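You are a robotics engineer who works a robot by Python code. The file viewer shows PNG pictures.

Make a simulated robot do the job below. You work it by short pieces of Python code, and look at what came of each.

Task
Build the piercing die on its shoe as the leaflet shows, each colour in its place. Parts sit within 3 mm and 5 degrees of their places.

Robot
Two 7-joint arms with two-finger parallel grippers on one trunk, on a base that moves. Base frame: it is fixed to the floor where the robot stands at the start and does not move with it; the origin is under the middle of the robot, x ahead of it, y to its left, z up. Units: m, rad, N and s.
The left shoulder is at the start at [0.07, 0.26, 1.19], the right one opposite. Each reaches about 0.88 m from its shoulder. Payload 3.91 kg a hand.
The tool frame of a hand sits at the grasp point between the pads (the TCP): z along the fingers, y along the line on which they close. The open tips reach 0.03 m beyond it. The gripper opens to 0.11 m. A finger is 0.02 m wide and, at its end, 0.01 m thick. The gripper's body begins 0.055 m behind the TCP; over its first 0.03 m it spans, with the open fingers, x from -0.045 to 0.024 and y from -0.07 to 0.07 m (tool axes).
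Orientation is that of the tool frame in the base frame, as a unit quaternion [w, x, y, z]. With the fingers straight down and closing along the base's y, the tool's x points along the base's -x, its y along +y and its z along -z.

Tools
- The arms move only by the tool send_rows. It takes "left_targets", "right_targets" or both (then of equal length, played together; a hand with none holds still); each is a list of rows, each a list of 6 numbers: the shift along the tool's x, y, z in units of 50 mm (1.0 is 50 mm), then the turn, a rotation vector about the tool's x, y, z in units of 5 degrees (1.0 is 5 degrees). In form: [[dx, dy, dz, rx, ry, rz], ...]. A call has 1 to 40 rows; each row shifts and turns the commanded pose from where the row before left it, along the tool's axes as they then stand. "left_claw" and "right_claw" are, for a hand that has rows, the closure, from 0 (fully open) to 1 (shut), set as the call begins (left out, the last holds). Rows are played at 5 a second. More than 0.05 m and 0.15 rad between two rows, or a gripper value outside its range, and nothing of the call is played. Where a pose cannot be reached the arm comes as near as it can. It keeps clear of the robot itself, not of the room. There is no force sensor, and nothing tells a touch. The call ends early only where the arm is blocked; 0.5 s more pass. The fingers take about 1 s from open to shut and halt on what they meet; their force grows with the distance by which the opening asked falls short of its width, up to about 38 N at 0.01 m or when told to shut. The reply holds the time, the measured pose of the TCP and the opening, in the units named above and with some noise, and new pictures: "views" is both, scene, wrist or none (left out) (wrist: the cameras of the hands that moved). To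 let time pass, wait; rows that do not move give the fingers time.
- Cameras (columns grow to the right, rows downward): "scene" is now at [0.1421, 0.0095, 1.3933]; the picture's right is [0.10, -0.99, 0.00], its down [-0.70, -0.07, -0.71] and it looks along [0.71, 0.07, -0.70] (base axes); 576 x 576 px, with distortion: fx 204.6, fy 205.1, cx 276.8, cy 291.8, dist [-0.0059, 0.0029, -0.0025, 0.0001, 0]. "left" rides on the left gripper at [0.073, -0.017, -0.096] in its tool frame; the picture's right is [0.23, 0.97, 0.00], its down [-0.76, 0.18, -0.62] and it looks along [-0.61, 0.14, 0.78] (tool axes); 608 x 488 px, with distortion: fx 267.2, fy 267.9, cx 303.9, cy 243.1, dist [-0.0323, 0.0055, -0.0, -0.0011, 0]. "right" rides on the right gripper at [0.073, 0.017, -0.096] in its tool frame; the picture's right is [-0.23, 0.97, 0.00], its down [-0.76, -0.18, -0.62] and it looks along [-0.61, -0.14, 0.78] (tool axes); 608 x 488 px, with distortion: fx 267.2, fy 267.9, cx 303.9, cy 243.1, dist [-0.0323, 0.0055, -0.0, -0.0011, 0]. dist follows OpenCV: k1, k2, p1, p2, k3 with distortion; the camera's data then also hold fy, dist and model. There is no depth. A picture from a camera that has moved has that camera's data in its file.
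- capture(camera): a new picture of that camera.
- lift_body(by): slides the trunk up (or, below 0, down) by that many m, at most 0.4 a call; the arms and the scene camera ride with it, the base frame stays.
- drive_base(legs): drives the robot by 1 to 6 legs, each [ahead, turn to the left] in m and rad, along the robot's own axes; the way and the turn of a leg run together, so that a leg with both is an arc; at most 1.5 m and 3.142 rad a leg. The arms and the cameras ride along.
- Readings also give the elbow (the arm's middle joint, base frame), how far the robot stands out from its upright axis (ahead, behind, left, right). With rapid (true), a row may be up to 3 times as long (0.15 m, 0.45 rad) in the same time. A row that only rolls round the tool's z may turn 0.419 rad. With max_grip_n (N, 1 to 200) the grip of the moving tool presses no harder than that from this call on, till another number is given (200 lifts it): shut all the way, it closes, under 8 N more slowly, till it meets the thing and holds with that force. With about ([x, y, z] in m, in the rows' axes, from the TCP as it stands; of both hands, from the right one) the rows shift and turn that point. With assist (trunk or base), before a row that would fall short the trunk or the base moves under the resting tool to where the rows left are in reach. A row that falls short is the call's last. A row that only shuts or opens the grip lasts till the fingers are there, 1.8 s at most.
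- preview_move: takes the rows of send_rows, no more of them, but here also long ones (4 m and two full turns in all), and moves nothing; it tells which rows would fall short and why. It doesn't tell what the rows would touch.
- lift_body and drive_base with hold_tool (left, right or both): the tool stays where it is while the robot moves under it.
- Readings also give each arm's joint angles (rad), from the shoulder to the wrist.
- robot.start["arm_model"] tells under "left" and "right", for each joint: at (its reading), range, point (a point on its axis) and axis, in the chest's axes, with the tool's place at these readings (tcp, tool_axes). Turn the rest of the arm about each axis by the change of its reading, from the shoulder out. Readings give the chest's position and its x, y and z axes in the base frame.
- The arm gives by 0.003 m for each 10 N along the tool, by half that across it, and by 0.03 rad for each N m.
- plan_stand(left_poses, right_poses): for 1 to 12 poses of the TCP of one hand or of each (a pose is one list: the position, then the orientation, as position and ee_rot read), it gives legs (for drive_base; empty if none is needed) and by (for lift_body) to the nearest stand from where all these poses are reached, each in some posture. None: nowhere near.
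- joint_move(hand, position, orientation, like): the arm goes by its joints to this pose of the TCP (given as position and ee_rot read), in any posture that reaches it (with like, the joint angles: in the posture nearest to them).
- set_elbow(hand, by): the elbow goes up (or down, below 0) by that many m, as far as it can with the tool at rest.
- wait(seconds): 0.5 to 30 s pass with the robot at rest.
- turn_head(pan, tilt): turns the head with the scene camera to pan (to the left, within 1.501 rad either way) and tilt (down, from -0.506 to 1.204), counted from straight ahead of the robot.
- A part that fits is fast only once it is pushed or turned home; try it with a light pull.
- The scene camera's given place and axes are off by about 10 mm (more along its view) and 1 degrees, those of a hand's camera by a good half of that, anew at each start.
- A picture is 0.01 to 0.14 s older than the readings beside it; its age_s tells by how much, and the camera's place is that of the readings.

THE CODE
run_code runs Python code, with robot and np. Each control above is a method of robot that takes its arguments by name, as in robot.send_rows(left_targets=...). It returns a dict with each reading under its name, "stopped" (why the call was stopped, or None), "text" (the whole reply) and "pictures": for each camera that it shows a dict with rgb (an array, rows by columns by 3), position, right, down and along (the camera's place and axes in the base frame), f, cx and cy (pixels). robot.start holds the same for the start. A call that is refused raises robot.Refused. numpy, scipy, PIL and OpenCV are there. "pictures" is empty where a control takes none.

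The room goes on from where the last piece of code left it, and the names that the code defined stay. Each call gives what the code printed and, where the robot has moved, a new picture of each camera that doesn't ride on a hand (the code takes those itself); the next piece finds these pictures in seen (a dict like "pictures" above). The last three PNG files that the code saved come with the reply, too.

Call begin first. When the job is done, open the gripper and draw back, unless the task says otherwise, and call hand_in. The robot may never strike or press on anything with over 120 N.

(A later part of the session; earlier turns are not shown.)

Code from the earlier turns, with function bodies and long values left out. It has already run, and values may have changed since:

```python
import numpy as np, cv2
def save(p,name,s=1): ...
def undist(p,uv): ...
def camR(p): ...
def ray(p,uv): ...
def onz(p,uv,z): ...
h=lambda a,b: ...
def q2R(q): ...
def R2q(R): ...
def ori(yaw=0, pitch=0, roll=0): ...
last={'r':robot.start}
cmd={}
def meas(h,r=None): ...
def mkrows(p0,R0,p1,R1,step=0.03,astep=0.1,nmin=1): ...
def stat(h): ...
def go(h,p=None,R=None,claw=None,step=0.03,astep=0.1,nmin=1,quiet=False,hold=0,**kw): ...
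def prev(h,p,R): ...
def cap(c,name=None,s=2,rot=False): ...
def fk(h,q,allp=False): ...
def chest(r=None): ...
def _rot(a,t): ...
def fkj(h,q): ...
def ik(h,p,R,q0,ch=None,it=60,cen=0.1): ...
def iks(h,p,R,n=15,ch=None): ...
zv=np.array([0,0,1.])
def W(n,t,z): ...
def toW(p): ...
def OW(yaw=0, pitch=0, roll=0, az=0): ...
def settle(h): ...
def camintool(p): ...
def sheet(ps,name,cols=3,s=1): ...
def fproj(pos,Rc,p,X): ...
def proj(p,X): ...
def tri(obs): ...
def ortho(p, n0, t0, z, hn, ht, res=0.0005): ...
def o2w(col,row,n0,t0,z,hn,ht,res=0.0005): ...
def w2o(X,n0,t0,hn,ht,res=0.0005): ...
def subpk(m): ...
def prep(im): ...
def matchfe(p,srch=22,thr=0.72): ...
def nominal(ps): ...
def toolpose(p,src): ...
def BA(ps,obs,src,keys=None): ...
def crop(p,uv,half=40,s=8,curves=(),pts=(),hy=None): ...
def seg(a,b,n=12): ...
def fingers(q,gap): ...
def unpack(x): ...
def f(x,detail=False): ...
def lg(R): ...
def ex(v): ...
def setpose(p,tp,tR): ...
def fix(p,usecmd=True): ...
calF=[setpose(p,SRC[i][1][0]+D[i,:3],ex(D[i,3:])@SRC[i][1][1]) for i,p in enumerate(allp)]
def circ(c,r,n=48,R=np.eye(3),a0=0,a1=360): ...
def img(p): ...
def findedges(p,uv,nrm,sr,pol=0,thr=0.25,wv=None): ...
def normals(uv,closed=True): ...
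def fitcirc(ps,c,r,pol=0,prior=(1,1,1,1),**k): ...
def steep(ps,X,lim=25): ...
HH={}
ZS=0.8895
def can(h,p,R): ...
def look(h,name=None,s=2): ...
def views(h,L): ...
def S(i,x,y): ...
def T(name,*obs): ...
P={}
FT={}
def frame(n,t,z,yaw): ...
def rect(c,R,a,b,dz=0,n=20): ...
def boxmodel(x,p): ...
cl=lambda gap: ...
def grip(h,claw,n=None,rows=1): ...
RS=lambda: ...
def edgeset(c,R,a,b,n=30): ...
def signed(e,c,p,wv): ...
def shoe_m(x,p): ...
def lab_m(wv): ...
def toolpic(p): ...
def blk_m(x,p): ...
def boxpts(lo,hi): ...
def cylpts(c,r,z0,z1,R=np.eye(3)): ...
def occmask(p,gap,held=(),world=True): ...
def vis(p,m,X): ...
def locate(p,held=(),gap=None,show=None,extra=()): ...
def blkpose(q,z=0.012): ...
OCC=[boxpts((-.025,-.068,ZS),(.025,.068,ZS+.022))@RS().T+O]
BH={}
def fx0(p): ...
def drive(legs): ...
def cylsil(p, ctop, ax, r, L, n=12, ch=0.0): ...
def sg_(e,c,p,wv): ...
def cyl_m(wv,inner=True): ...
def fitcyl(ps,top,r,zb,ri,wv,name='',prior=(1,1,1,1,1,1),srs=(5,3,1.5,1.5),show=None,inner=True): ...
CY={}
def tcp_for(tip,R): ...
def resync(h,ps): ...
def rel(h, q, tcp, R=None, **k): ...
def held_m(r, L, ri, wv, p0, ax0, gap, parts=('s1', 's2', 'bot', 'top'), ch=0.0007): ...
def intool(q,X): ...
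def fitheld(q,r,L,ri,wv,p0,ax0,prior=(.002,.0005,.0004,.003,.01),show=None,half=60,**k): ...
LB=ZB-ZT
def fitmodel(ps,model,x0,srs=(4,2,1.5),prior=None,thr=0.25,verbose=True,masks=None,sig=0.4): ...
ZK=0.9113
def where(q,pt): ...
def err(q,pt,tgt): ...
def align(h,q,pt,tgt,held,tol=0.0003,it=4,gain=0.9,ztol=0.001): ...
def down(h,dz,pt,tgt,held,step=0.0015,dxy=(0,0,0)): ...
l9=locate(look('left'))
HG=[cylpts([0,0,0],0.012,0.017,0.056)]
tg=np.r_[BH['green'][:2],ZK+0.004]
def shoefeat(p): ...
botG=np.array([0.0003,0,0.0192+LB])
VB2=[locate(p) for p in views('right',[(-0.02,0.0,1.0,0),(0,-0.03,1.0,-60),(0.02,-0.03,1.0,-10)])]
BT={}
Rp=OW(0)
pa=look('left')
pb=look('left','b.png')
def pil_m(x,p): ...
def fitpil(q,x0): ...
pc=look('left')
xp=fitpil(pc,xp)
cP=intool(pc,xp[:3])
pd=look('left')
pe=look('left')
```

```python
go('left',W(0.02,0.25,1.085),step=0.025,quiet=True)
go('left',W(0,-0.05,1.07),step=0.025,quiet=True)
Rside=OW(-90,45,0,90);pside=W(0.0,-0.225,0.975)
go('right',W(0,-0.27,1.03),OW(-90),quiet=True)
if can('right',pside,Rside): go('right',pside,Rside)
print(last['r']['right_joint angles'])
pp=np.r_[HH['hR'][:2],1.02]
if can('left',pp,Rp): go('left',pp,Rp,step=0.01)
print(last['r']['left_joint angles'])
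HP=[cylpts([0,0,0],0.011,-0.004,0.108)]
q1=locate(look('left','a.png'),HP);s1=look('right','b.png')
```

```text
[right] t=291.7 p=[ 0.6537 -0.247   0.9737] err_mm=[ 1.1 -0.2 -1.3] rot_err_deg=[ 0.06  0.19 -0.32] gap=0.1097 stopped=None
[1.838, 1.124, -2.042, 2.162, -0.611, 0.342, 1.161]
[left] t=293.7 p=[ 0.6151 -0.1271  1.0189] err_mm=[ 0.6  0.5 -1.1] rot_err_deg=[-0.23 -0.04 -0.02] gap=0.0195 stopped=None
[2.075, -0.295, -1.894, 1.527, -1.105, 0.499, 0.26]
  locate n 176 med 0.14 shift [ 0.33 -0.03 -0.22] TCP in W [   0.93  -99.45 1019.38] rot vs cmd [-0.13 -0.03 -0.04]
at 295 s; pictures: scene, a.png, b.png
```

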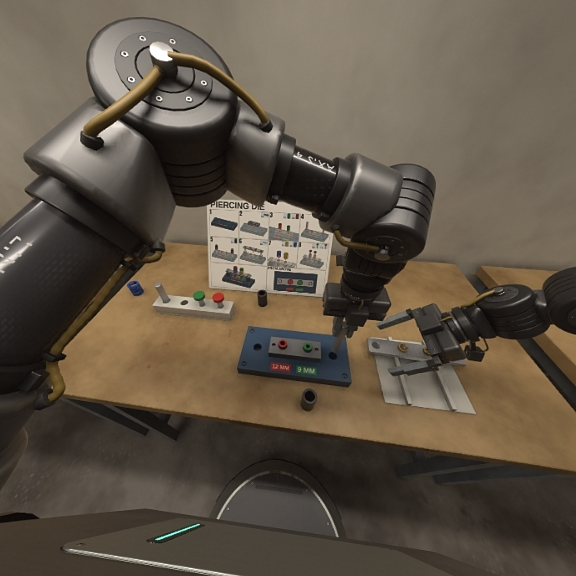

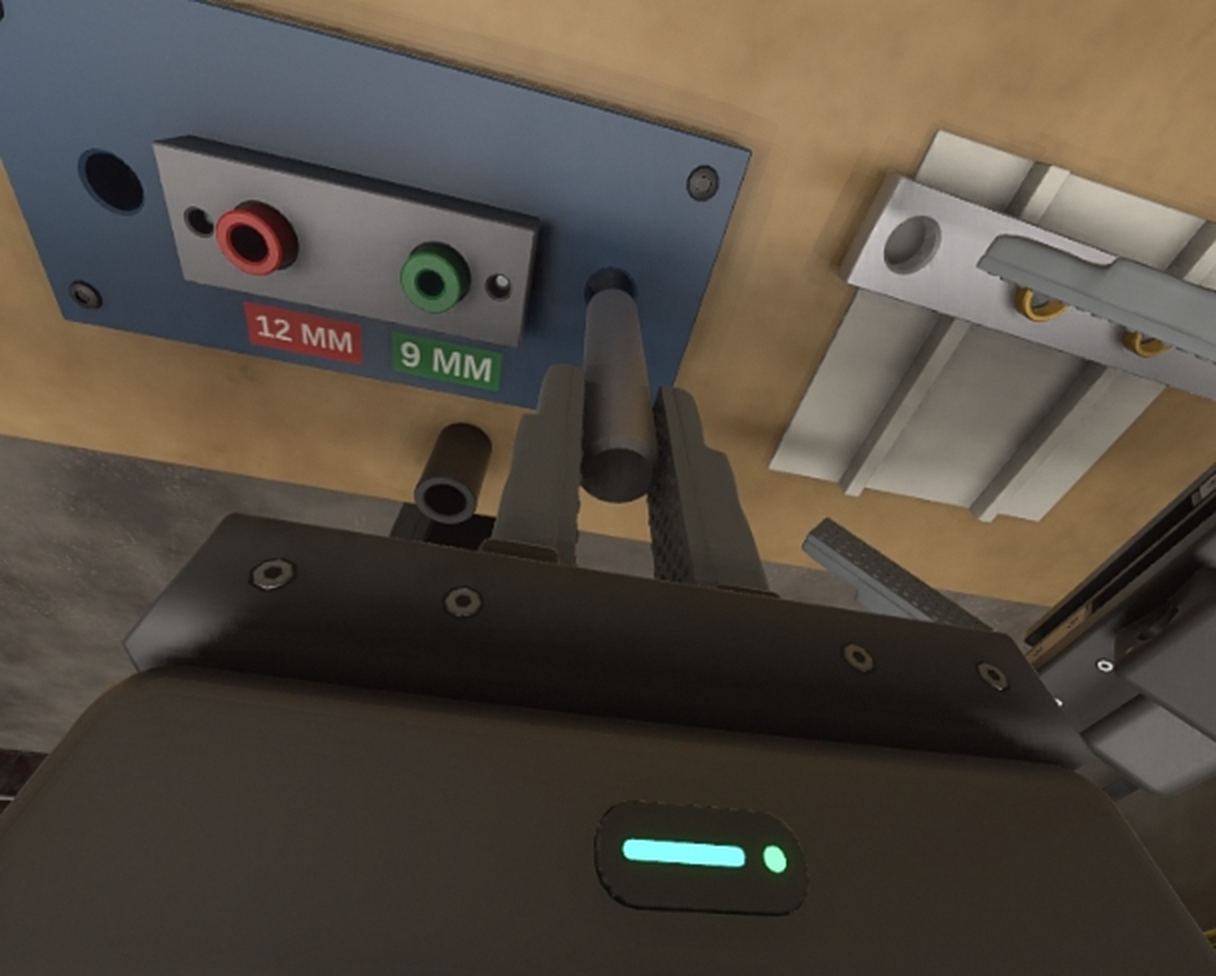

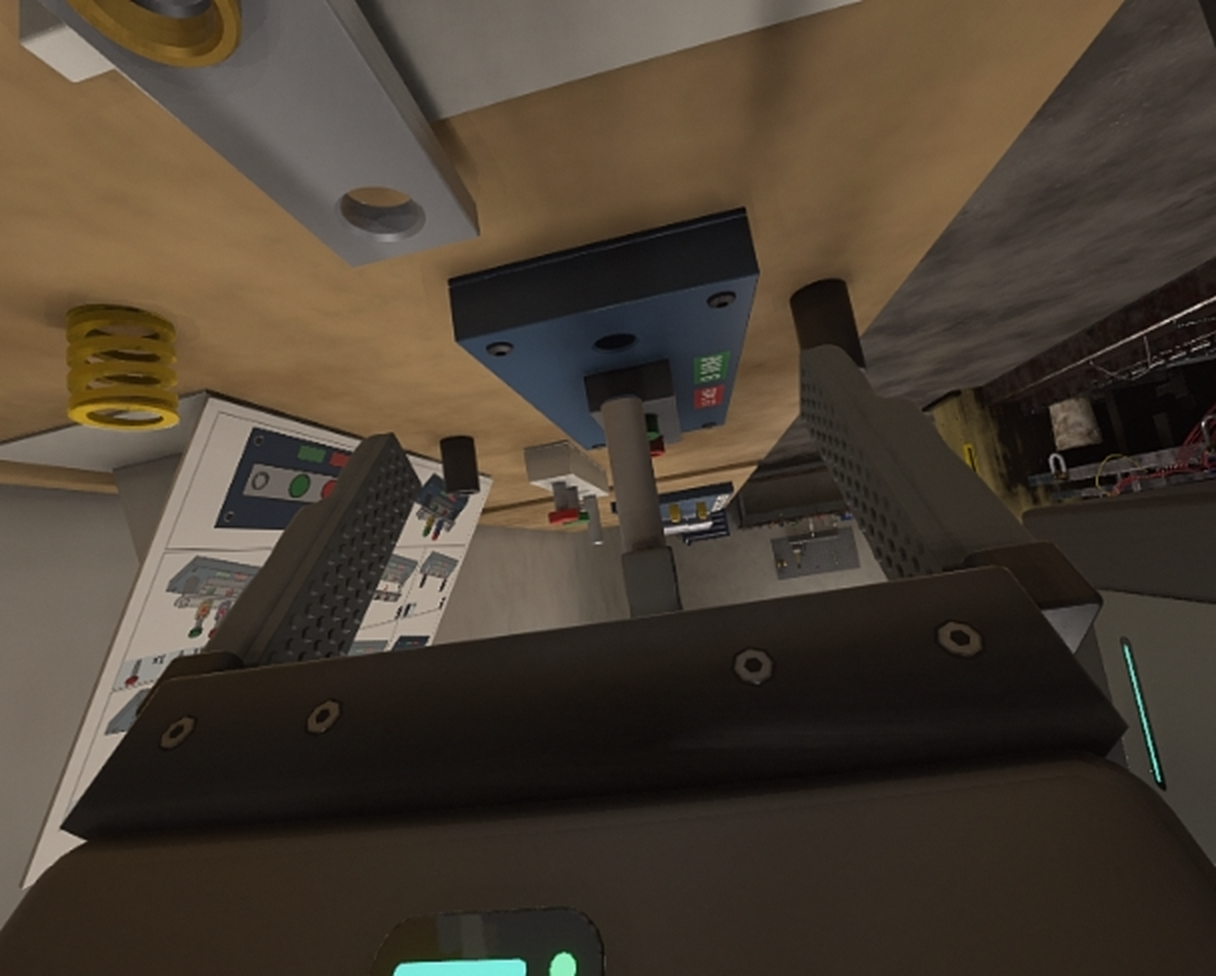

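```python
def two_view(q,s,c0,ax0,r,L,prior=(.001,.0004,.0005,.003,.015,.01),wv=0,ch=0.002,show=None,smax=1.0,ri=None):
    tp,tR=q['T']
    def geo(x): return c0+x[:3],ex([x[3],x[4],0])@ax0,L+x[5]
    def m(x,p):
        c,ax,L_=geo(x);cw=tp+tR@c;aw=tR@ax;mid=cw+aw*L_/2
        S_=cylsil(p,cw,aw,r,L_,24,ch)
        if p is q:
            out=[sg_(S_[k],mid,p,wv) for k in ('s1','s2','bot','top')]
            if ri: out.append((circ(cw,ri,24),True,0))
            return out
        k=int(24*(1-smax))
        return [sg_(S_['s1'][k:],mid,p,wv),sg_(S_['s2'][k:],mid,p,wv),sg_(cylsil(p,cw,aw,r-ch,L_,12,0)['bot'][2:-2],mid,p,wv)]
    x=fitmodel([q,s],m,np.zeros(6),srs=(4,2,1.5,1.2),prior=prior,thr=0.15)
    c,ax,L_=geo(x);print('top',(c*1000).round(2),'bottom',((c+ax*L_)*1000).round(2),'tilt',np.degrees(x[3:5]).round(2),'L',round(L_*1000,1),'bottom W',(toW(where(q,c+ax*L_))*1000).round(2))
    if show is not None: show+=[crop(p,proj(p,where(q,c+ax*L_*0.6)),70,5,[i[0] for i in m(x,p)]) for p in (q,s)]
    return c,ax,L_
s1l=locate(s1,[],gap=0.11)
ims=[];hp=two_view(q1,s1l,cP*[1,0,1],np.array([0,0,1.]),0.00975,0.104,show=ims,smax=0.7,ri=0.0078)
sheet(ims,'a.png',2)
```

```text
locate n 213 med 0.24 shift [ 0.26 -0.34  0.2 ] TCP in W [   0.42 -226.23  974.65] rot vs cmd [ 0.04  0.16 -0.22]
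   n 135 med 0.29 top [ 0.47  0.32 -2.78] bottom [  1.43  -0.   102.01] tilt [0.18 0.53] L 104.8 bottom W [  2.34 -99.68 917.37]
at 295 s; pictures: a.png
```

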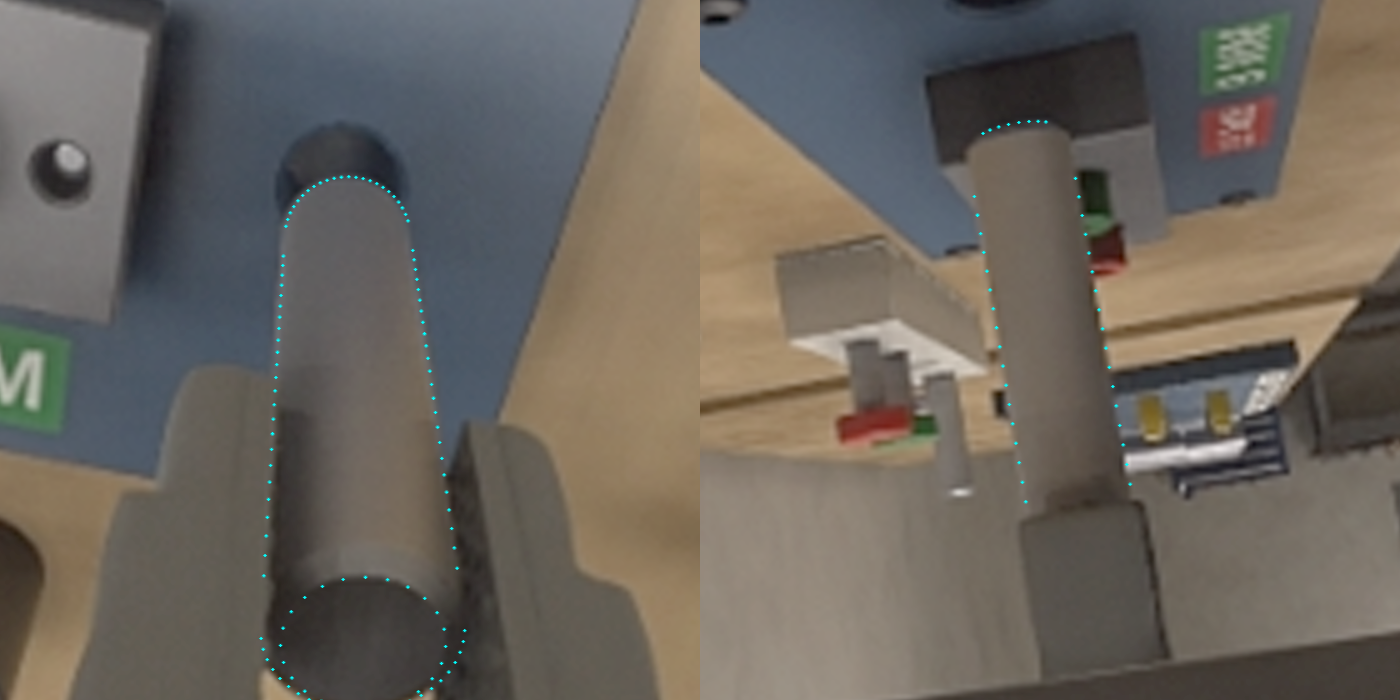

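```python
def upright(h,q,ax):
    a=q['T'][1]@ax;v=np.cross(a,-zv);print('   lean deg',np.degrees(v).round(2));return ex(v)@cmd[h][1]
botP=hp[0]+hp[1]*hp[2];tP=np.r_[HH['hR'][:2],ZS+0.002]
Rn=upright('left',q1,hp[1]);dR=Rn@cmd['left'][1].T
rel('left',q1,tP+[0,0,0.002]-dR@q1['T'][1]@botP,Rn,step=0.006)
q2=align('left',locate(look('left'),HP),botP,tP,HP,gain=0.7,tol=0.0004,it=3)
s2=locate(look('right'),[],gap=0.11)
ims=[];hp2=two_view(q2,s2,hp[0],hp[1],0.00975,hp[2],prior=(.0005,.0003,.0003,.002,.005,.001),show=ims,smax=0.7,ri=0.0078);print(toW(tP)*1000)
sheet(ims,'a.png',2)
```

```text
lean deg [-0.2   0.48  0.  ]
[left] t=295.9 p=[ 0.6148 -0.1265  0.9955] err_mm=[ 1.6  1.5 -0.6] rot_err_deg=[-0.23  0.04 -0.02] gap=0.0195 stopped=None
  locate n 150 med 0.14 shift [ 0.09  1.05 -0.96] TCP in W [  0.3  -98.25 995.02] rot vs cmd [-0.12  0.01 -0.01]
   err n,t,z [-0.7  -1.29 -1.51]
  locate n 148 med 0.14 shift [-0.66  0.75 -0.52] TCP in W [ -0.83 -99.11 993.68] rot vs cmd [-0.12  0.07 -0.01]
   err n,t,z [ 0.54 -0.47 -0.17]
  locate n 150 med 0.12 shift [-0.61  0.75 -0.48] TCP in W [ -0.43 -99.37 993.67] rot vs cmd [-0.12  0.07 -0.01]
   err n,t,z [ 0.13 -0.2  -0.15]
  locate n 221 med 0.24 shift [ 0.26 -0.26  0.26] TCP in W [   0.45 -226.12  974.7 ] rot vs cmd [ 0.02  0.17 -0.22]
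   n 139 med 0.28 top [ 0.45  0.41 -2.83] bottom [  1.3   -0.02 102.15] tilt [ 0.06 -0.07] L 105.0 bottom W [ -0.23 -99.6  891.5 ]
[  0.0372 -99.8153 891.5   ]
at 299 s; pictures: scene, a.png
```

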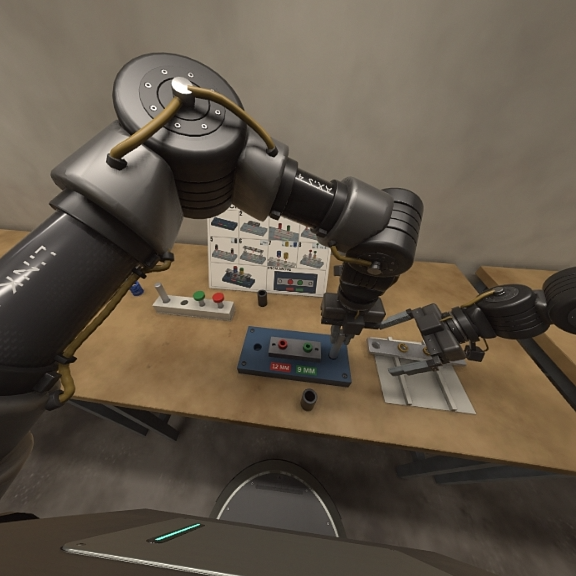

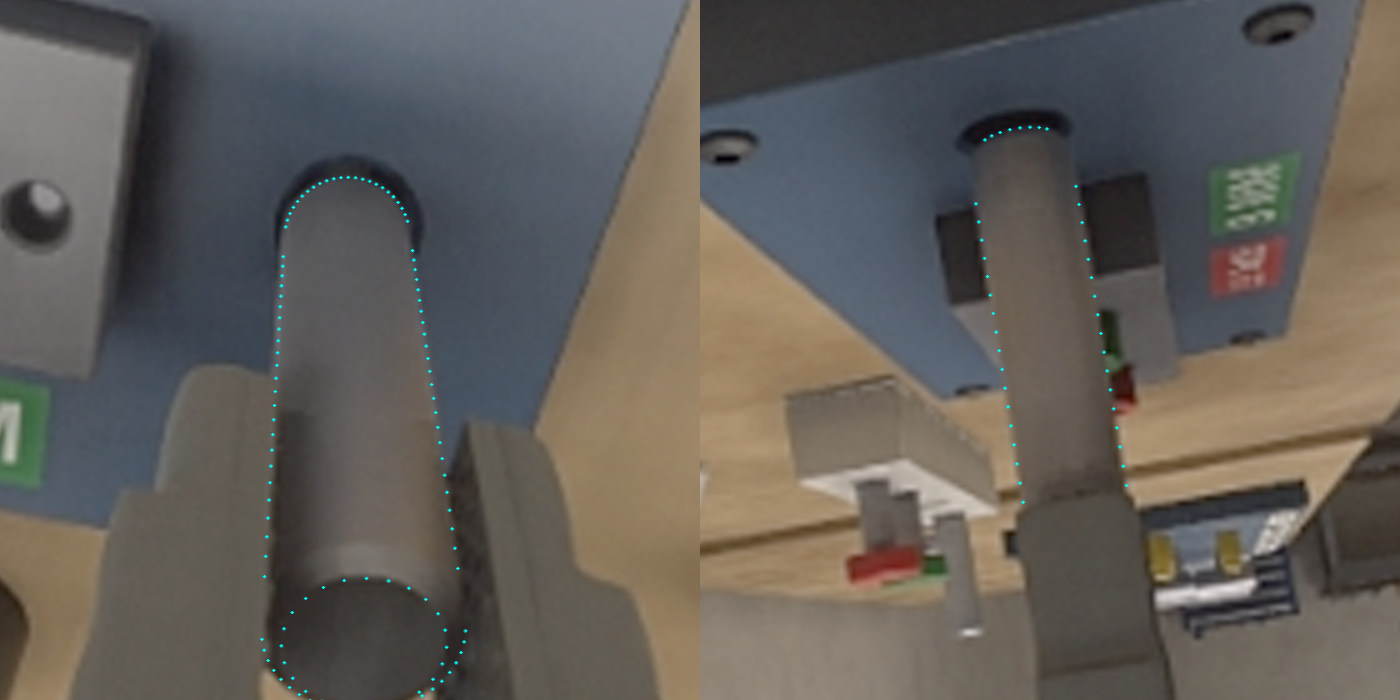

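```python
ps=steep(calF,HH['hR'][:3],12);print(len(ps))
xd=fitcirc(ps,np.r_[HH['hR'][:2],0.864],0.0101,-1,srs=(2,1.5),prior=(.0002,.0002,.01,.0001))
q3=down('left',0.008,botP,tP,HP)
q4=down('left',0.009,botP,tP,HP)
q5=down('left',0.008,botP,tP,HP)
sheet([crop(q,(304,200),90,3) for q in (q3,q4,q5)],'a.png',3)
```

```text
2
   n 64 med 0.13 circle [  0.11 -99.75 866.71] dia 20.1
  locate n 135 med 0.13 shift [ 0.02  0.85 -0.18] TCP in W [ -0.13 -99.75 984.89] rot vs cmd [-0.15  0.04 -0.02]
   part n,t off [ 0.21 -0.24] z 882.87 lag z -1.58 gap 0.0195
  locate n 125 med 0.14 shift [ 0.43  0.43 -0.14] TCP in W [ -0.14 -99.82 976.79] rot vs cmd [-0.15  0.02 -0.03]
   part n,t off [ 0.22 -0.32] z 874.77 lag z -0.68 gap 0.0195
  locate n 108 med 0.13 shift [-0.27  0.6   0.2 ] TCP in W [ -0.65 -99.88 969.26] rot vs cmd [-0.08 -0.1  -0.02]
   part n,t off [-0.05 -0.33] z 867.25 lag z -0.2 gap 0.0195
at 305 s; pictures: scene, a.png
```

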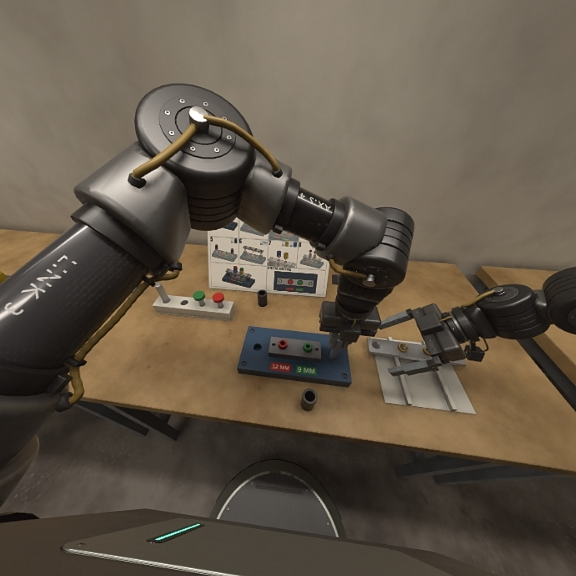

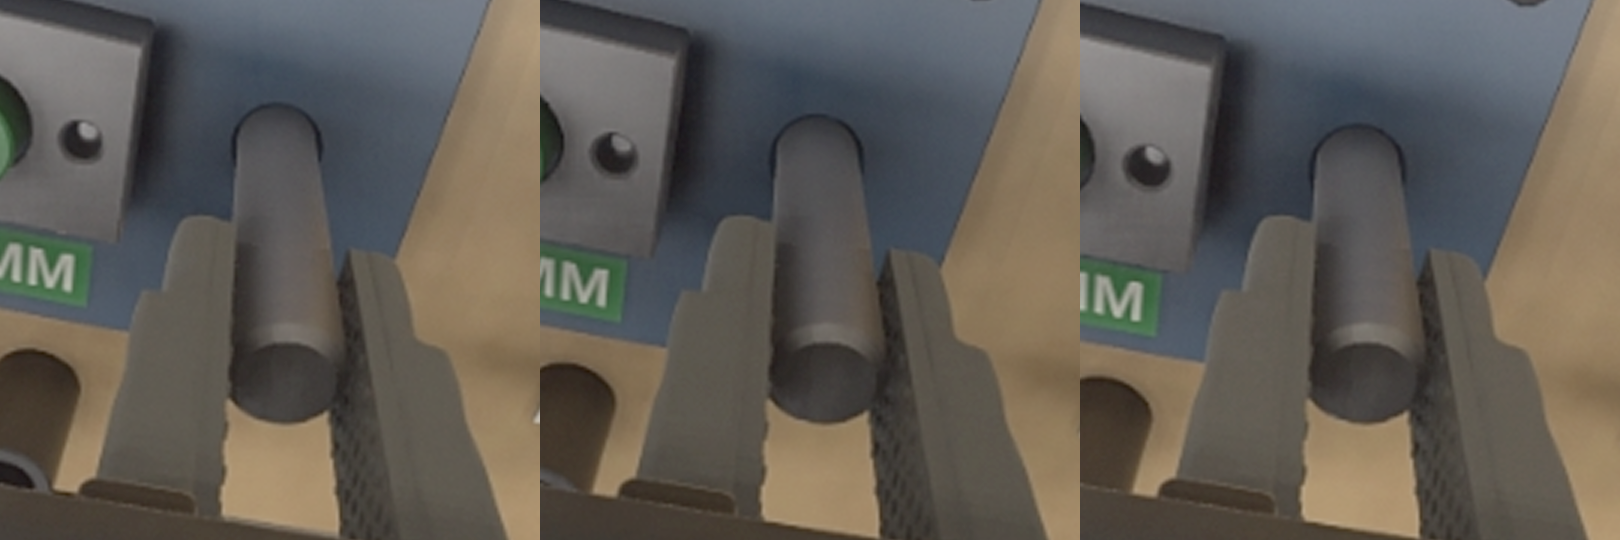

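```python
q6=down('left',0.0025,botP,tP,HP)
q7=down('left',0.002,botP,tP,HP)
grip('left',cl(0.042));q8=locate(look('left'),HP)
sheet([crop(q,(304,200),90,3) for q in (q6,q7,q8)],'a.png',3)
```

```text
locate n 106 med 0.15 shift [-0.16  0.28 -0.  ] TCP in W [  -0.18 -100.19  966.63] rot vs cmd [-0.04  0.1  -0.04]
   part n,t off [ 0.11 -0.47] z 864.61 lag z -0.34 gap 0.0195
  locate n 104 med 0.18 shift [0.11 0.26 0.72] TCP in W [  -0.22 -100.09  965.8 ] rot vs cmd [-0.05  0.06  0.  ]
   part n,t off [ 0.14 -0.41] z 863.79 lag z 0.84 gap 0.0195
[left] t=307.9 p=[ 0.6151 -0.1289  0.9641] err_mm=[ 1.7  0.3 -0.9] rot_err_deg=[-0.11  0.06 -0.02] gap=0.0417 stopped=None
  locate n 96 med 0.18 shift [-0.04  0.68 -0.41] TCP in W [  -0.06 -100.42  964.68] rot vs cmd [-0.03  0.05  0.01]
at 308 s; pictures: scene, a.png
```

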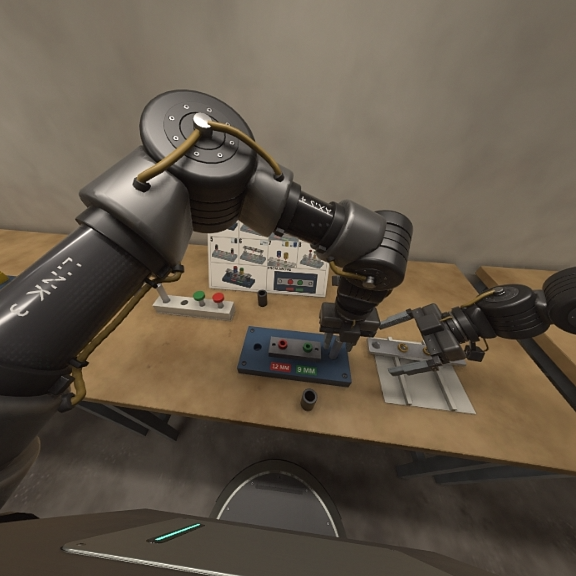

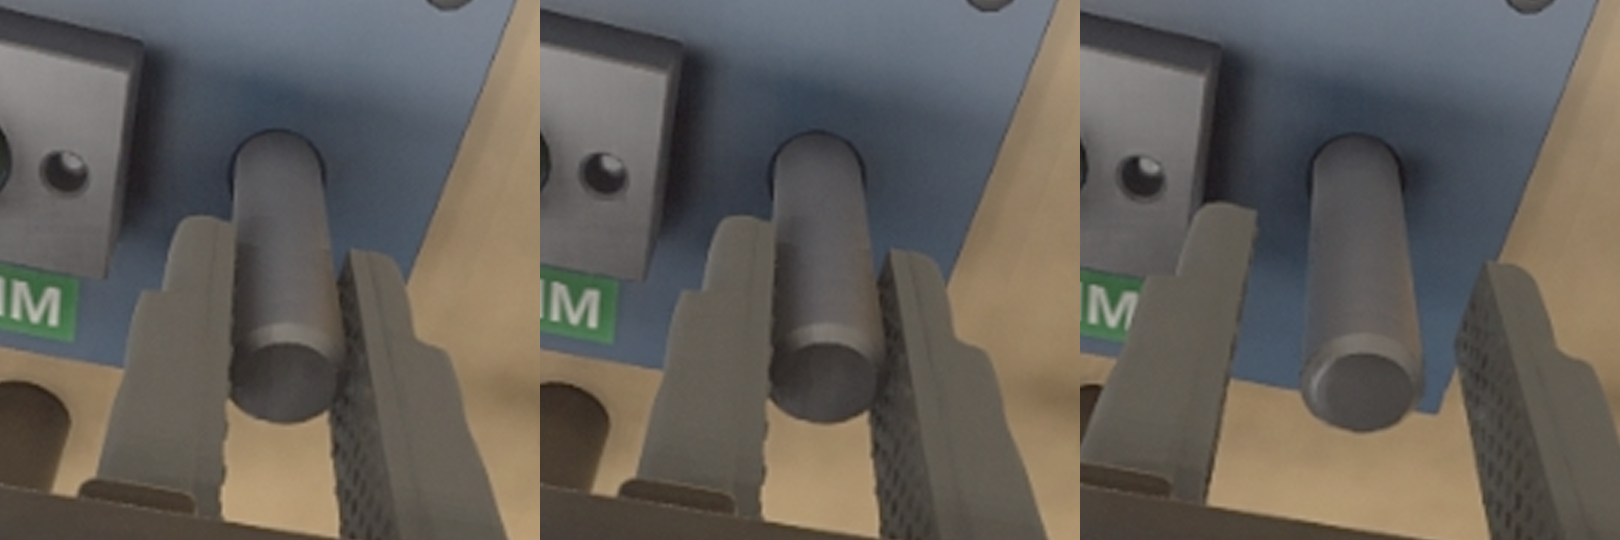

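```python
go('left',cmd['left'][0]+[0,0,0.075],step=0.012,quiet=True)
OCC.append(cylpts(np.r_[HH['hR'][:2],0],0.011,ZS,0.97))
go('right',W(0,-0.3,1.05),OW(-90),quiet=True);go('right',W(0,-0.28,1.06),OW(0),quiet=True)
go('left',W(0.02,0.2,1.06),Rp,quiet=True)
go('left',np.r_[FT['p1'][:2],1.05],Rp,quiet=True)
go('left',np.r_[FT['p1'][:2],1.015],Rp,step=0.01);pb=look('left')
xp=fitpil(pb,fitpil(pb,FT['p1']))
rel('left',pb,np.r_[xp[:2],0.967],Rp,step=0.008)
pc=look('left');xp=fitpil(pc,xp);cP=intool(pc,xp[:3]);print(cP*1000)
sheet([crop(q,(304,200),90,3,[i[0] for i in pil_m(xp,q)]) for q in (pb,pc)],'a.png',2)
```

```text
[left] t=322.6 p=[0.5681 0.4056 1.0117] err_mm=[-1.7  1.9 -3.3] rot_err_deg=[-0.3  -0.28  0.1 ] gap=0.0417 stopped=None
   n 68 med 0.14 pillar [118.9729 420.9461 969.    ] [19.5334 15.5394]
   n 69 med 0.14 pillar [118.9598 420.9471 969.    ] [19.5344 15.5542]
[left] t=324.7 p=[0.5696 0.4058 0.9656] err_mm=[-0.8  2.7 -4.9] rot_err_deg=[-0.32 -0.17 -0.02] gap=0.0417 stopped=None
   n 75 med 0.21 pillar [118.8888 420.8    969.0001] [19.6368 15.7772]
[-0.8515  0.7014 -2.6011]
at 325 s; pictures: scene, a.png
```

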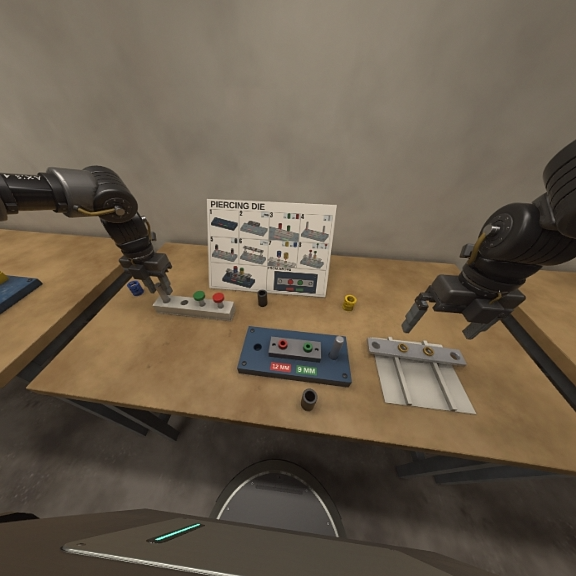

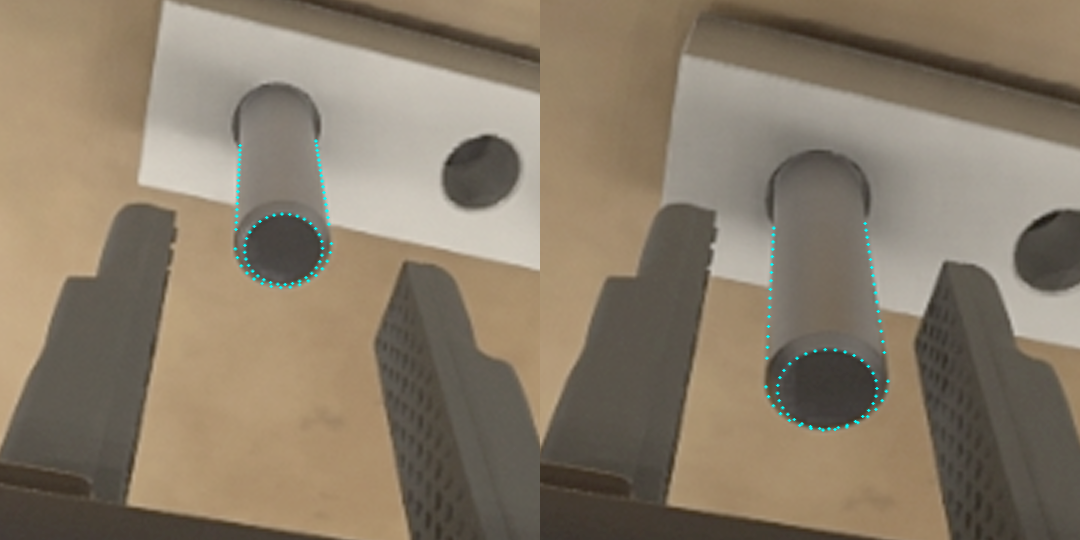

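```python
go('left',cmd['left'][0]+Rp@[-0.0005,0.0006,0],quiet=True)
pc=look('left');xp=fitpil(pc,xp);cP=intool(pc,xp[:3]);print(cP*1000)
grip('left',1.0,30)
go('left',cmd['left'][0]+[0,0,0.045],step=0.004);go('left',cmd['left'][0]+[0,0,0.075],step=0.015)
go('left',W(0.02,0.3,1.085),step=0.025,quiet=True)
go('left',np.r_[HH['hL'][:2],1.06],step=0.025,quiet=True)
go('left',np.r_[HH['hL'][:2],1.015],step=0.01)
q1=locate(look('left'),HP)
def one_view(q,c0,ax0,r,L,prior=(.001,.0004,.0005,.003,.015),wv=0,ch=0.002,show=None,ri=None,parts=('s1','s2','bot','top'),half=70):
    t=toolpic(q)
    def m(x,p):
        c=c0+x[:3];ax=ex([x[3],x[4],0])@ax0;S_=cylsil(p,c,ax,r,L,24,ch)
        return [sg_(S_[k],c+ax*L/2,p,wv) for k in parts]+([(circ(c,ri,24),True,0)] if ri else [])
    x=fitmodel([t],m,np.zeros(5),srs=(3,2,1.5,1.2),prior=prior,thr=0.15)
    c=c0+x[:3];ax=ex([x[3],x[4],0])@ax0;print('top',(c*1000).round(2),'bottom',((c+ax*L)*1000).round(2),'tilt',np.degrees(x[3:5]).round(2))
    if show is not None: show.append(crop(t,proj(t,c+ax*L*0.4),half,350/half,[i[0] for i in m(x,t)]))
    return c,ax,L
ims=[];ez=np.array([0,0,1.])
print('check on first pillar:');one_view(q2,np.array([0.0003,0,-0.0024]),ez,0.00975,0.105,ri=0.0078,show=ims)
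hp=one_view(q1,cP*[1,0,1],ez,0.00975,0.105,ri=0.0078,show=ims)
sheet(ims,'a.png',2)
```

```text
n 73 med 0.16 pillar [118.3611 420.4431 969.0001] [19.6658 15.7454]
[-0.7751  0.619  -2.4076]
[left] t=327.2 p=[0.5684 0.4041 0.966 ] err_mm=[-1.7  1.7 -4.5] rot_err_deg=[-0.11 -0.02 -0.02] gap=0.0198 stopped=None
[left] t=330.0 p=[0.5697 0.407  1.0128] err_mm=[-0.4  4.6 -2.7] rot_err_deg=[-0.34 -0.05 -0.02] gap=0.0198 stopped=None
[left] t=331.4 p=[0.5699 0.403  1.0873] err_mm=[-0.2  0.6 -3.2] rot_err_deg=[-0.34 -0.05 -0.02] gap=0.0198 stopped=None
[left] t=337.1 p=[0.5535 0.0638 1.0128] err_mm=[-0.2  1.4 -2.2] rot_err_deg=[-0.34 -0.05 -0.02] gap=0.0198 stopped=None
  locate n 151 med 0.22 shift [ 0.72  0.24 -0.81] TCP in W [   0.86  100.16 1013.16] rot vs cmd [-0.14 -0.08 -0.03]
check on first pillar:
   n 102 med 0.31 top [ 0.52  0.3  -2.84] bottom [  1.3    0.04 102.15] tilt [0.14 0.42]
   n 95 med 0.22 top [-0.17  0.1  -2.77] bottom [  0.38  -0.08 102.22] tilt [0.1 0.3]
at 338 s; pictures: scene, a.png
```

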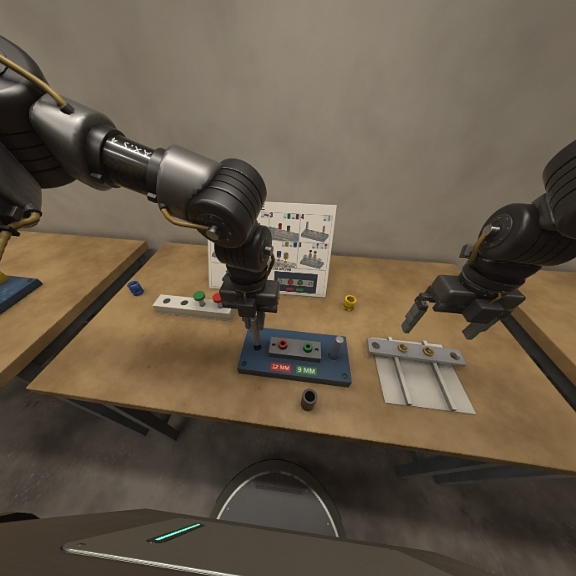

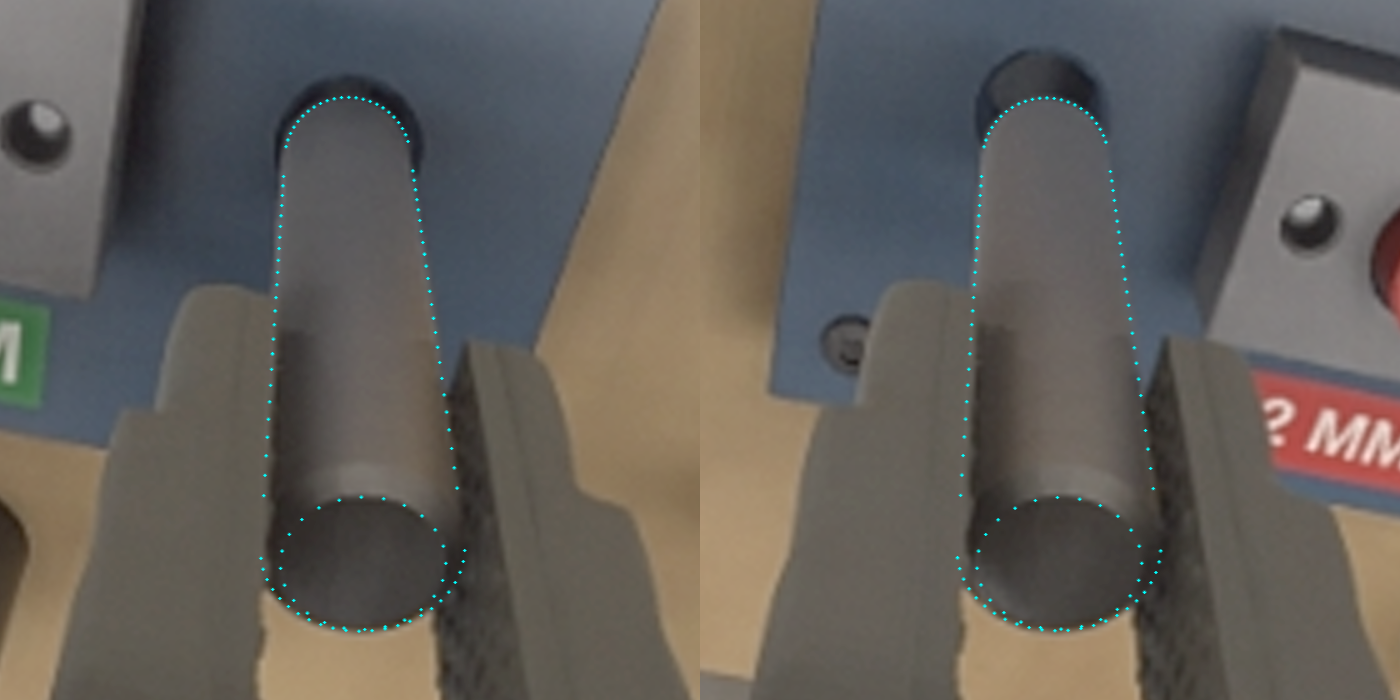

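```python
botP=hp[0]+hp[1]*hp[2];tP=np.r_[HH['hL'][:2],ZS+0.002]
Rn=upright('left',q1,hp[1]);dR=Rn@cmd['left'][1].T
rel('left',q1,tP+[0,0,0.002]-dR@q1['T'][1]@botP,Rn,step=0.006,quiet=True)
q2=align('left',locate(look('left'),HP),botP,tP,HP,gain=0.7,tol=0.0004,it=3)
q3=down('left',0.008,botP,tP,HP)
ims=[];one_view(q3,hp[0],hp[1],0.00975,0.105,ri=0.0078,show=ims,parts=('s1','s2','top'))
sheet(ims,'a.png',1)
```

```text
lean deg [-0.05  0.33  0.  ]
  locate n 140 med 0.21 shift [-0.25  0.27 -0.78] TCP in W [ -0.06 100.37 995.71] rot vs cmd [-0.28  0.02 -0.04]
   err n,t,z [ 0.49 -0.43 -1.98]
  locate n 142 med 0.27 shift [-0.11  0.29 -0.33] TCP in W [  0.83 100.26 993.54] rot vs cmd [-0.3  -0.01 -0.03]
   err n,t,z [-0.43 -0.28  0.18]
  locate n 143 med 0.26 shift [ 0.24  0.44 -0.14] TCP in W [  0.5   99.91 994.64] rot vs cmd [-0.28 -0.02 -0.04]
   err n,t,z [-0.12  0.06 -0.92]
  locate n 142 med 0.23 shift [-0.26 -0.42 -0.25] TCP in W [  0.4   99.78 986.19] rot vs cmd [-0.18 -0.1  -0.03]
   part n,t off [ 0.23 -0.05] z 883.96 lag z -1.58 gap 0.0198
   n 73 med 0.22 top [ 0.08  0.08 -3.11] bottom [  0.77  -0.19 101.89] tilt [0.05 0.08]
at 344 s; pictures: scene, a.png
```

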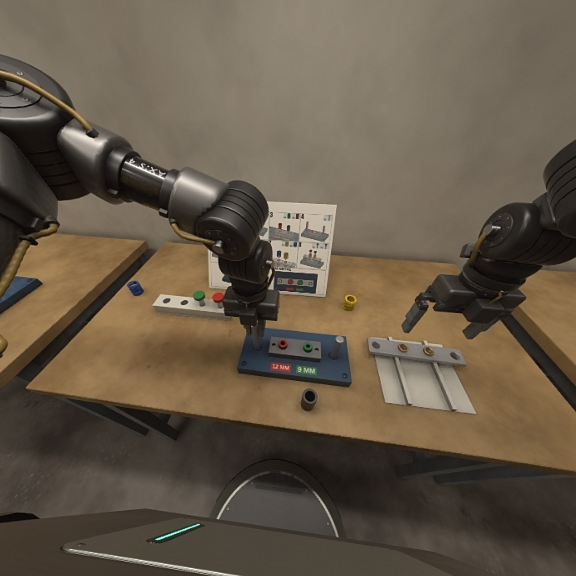

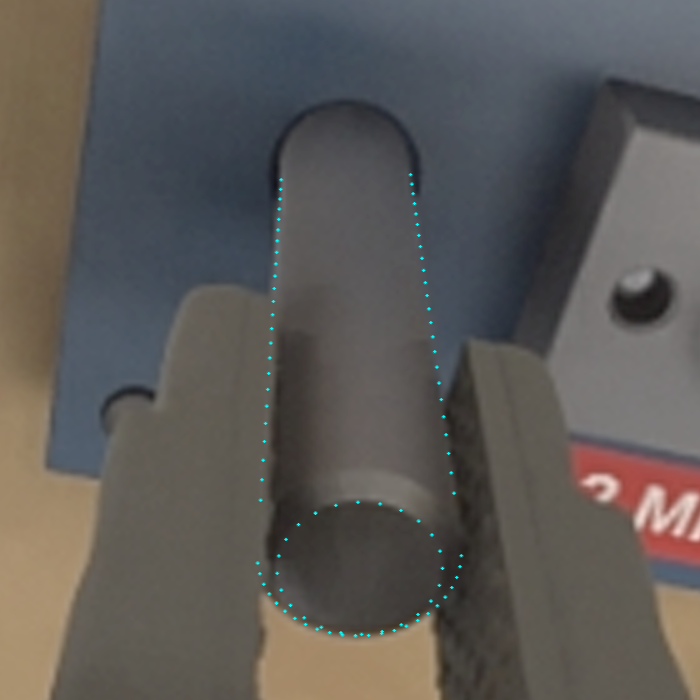

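```python
q4=down('left',0.011,botP,tP,HP)
q5=down('left',0.008,botP,tP,HP)
q6=down('left',0.0038,botP,tP,HP)
grip('left',cl(0.042))
go('left',cmd['left'][0]+[0,0,0.075],step=0.012,quiet=True)
OCC.append(cylpts(np.r_[HH['hL'][:2],0],0.011,ZS,0.97))
grip('left',cl(0.056))
Rk=OW(90)
go('left',W(0.10,0.12,1.05),OW(45),quiet=True);k0=look('left')
go('left',np.r_[P['k2'][:2],1.0],Rk,quiet=True);k1=look('left')
go('left',np.r_[P['k2'][:2],0.96],Rk,step=0.01);k2=look('left','b.png')
ims=[];CY['k2']=fitcyl([k0,k1,k2],np.r_[P['k2'][:2],0.9105],0.0158,0.8603,0.0104,1,'k2',prior=(.003,.003,.001,.001,.001,.001),show=ims);sheet(ims,'a.png',3)
```

```text
locate n 130 med 0.25 shift [ 0.06  0.08 -0.19] TCP in W [  0.45  99.77 975.25] rot vs cmd [-0.21 -0.05 -0.  ]
   part n,t off [ 0.16 -0.09] z 873.03 lag z -1.51 gap 0.0198
  locate n 115 med 0.22 shift [ 0.08  0.07 -0.17] TCP in W [  0.33  99.86 968.35] rot vs cmd [-0.21 -0.12 -0.01]
   part n,t off [ 0.17 -0.03] z 866.13 lag z -0.41 gap 0.0198
  locate n 114 med 0.24 shift [ 0.72 -0.27  0.18] TCP in W [  0.14  99.68 966.17] rot vs cmd [-0.13 -0.18 -0.  ]
   part n,t off [ 0.13 -0.11] z 863.95 lag z 1.21 gap 0.0198
[left] t=349.7 p=[0.5529 0.0628 0.9641] err_mm=[-0.5  1.4 -0.9] rot_err_deg=[-0.36  0.07  0.1 ] gap=0.0417 stopped=None
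[left] t=352.2 p=[0.5539 0.0642 1.0401] err_mm=[0.5 2.8 0.1] rot_err_deg=[-0.36  0.07  0.1 ] gap=0.0557 stopped=None
[left] t=358.8 p=[0.7197 0.1412 0.9557] err_mm=[-1.2  2.7 -4.3] rot_err_deg=[-0.16 -0.02 -0.01] gap=0.0557 stopped=None
   n 190 med 0.23 k2 top [182.9  119.24 910.29] dia 31.94 zbot 860.2 bore 21.97
at 359 s; pictures: scene, b.png, a.png
```

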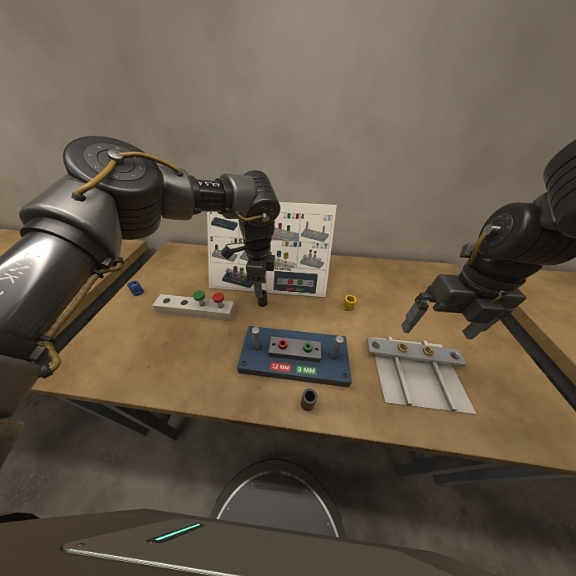

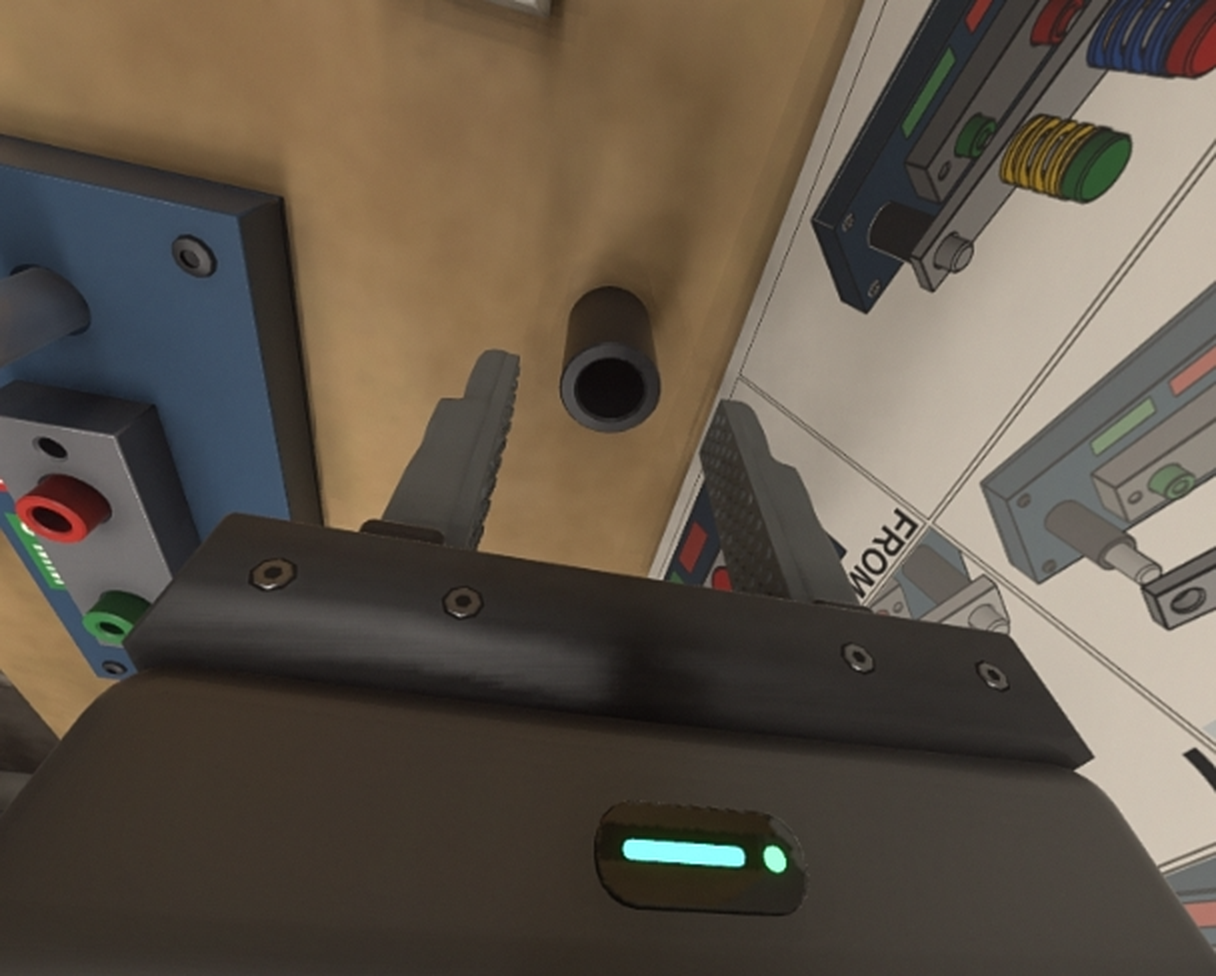

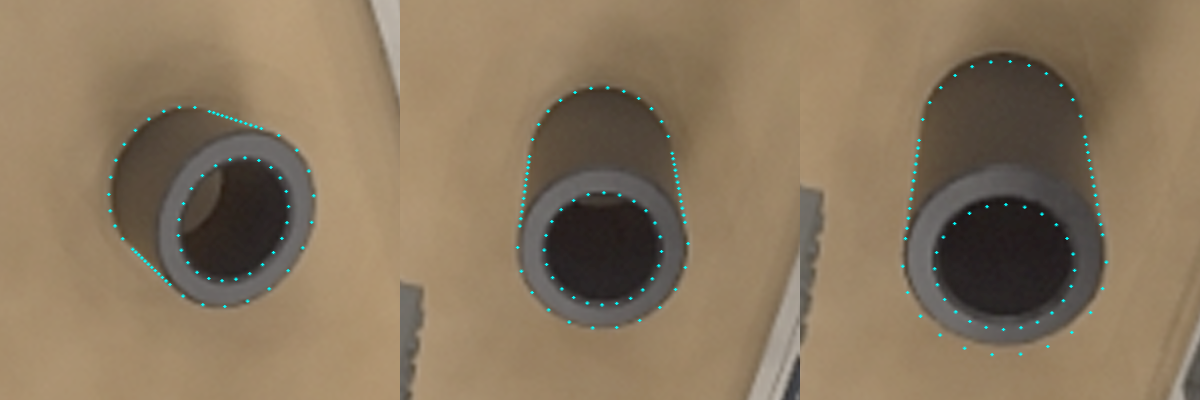

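```python
ZKs=0.9105
def fitsl(q,x0,srs=(4,2,1.5)): return fitcyl([q],np.r_[x0[:2],ZKs],0.016,0.8602,0.0108,1,'sleeve',prior=(.003,.003,1e-5,.0002,.0005,.0005),srs=srs)
x=fitsl(k2,CY['k2'])
rel('left',k2,np.r_[x[:2],0.9155],Rk,step=0.008)
k3=look('left');x=fitsl(k3,x);cK=intool(k3,x[:3]);print(cK*1000)
grip('left',1.0,30);k4=look('left')
go('left',cmd['left'][0]+[0,0,0.04],step=0.008,quiet=True);go('left',W(0.17,0.12,1.06),step=0.02,quiet=True)
go('left',W(0.0,0.1,1.06),OW(0),step=0.02,quiet=True)
HK=[cylpts([0,0,0],0.017,0.003,0.058)]
k5=locate(look('left','b.png'),HK)
ims=[]
for q in (k4,k5): hk=one_view(q,cK*[1,0,1],ez,0.016,0.051,ri=0.0108,ch=0.0007,show=ims,prior=(.001,.0004,.0005,.003,.01))
sheet(ims,'a.png',2)
```

```text
n 71 med 0.19 sleeve top [182.5  120.83 910.5 ] dia 31.61 zbot 860.1 bore 21.67
[left] t=360.9 p=[0.721  0.1363 0.9159] err_mm=[-0.5  1.1 -3.2] rot_err_deg=[-0.16 -0.02 -0.01] gap=0.0557 stopped=None
   n 67 med 0.15 sleeve top [182.5  119.58 910.5 ] dia 31.86 zbot 860.1 bore 21.07
[0.9613 0.0564 6.8414]
[left] t=362.6 p=[0.7213 0.1365 0.9169] err_mm=[-0.2  1.3 -2.2] rot_err_deg=[-0.16 -0.02 -0.01] gap=0.0311 stopped=None
  locate n 163 med 0.22 shift [-0.48 -0.35 -0.62] TCP in W [  -0.06  103.17 1057.24] rot vs cmd [-0.28 -0.08  0.28]
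   n 98 med 0.17 top [0.6  0.01 6.57] bottom [ 0.83  0.01 57.57] tilt [0.   0.26]
   n 93 med 0.31 top [0.62 0.18 6.85] bottom [ 0.68  0.11 57.85] tilt [0.07 0.06]
at 370 s; pictures: scene, b.png, a.png
```

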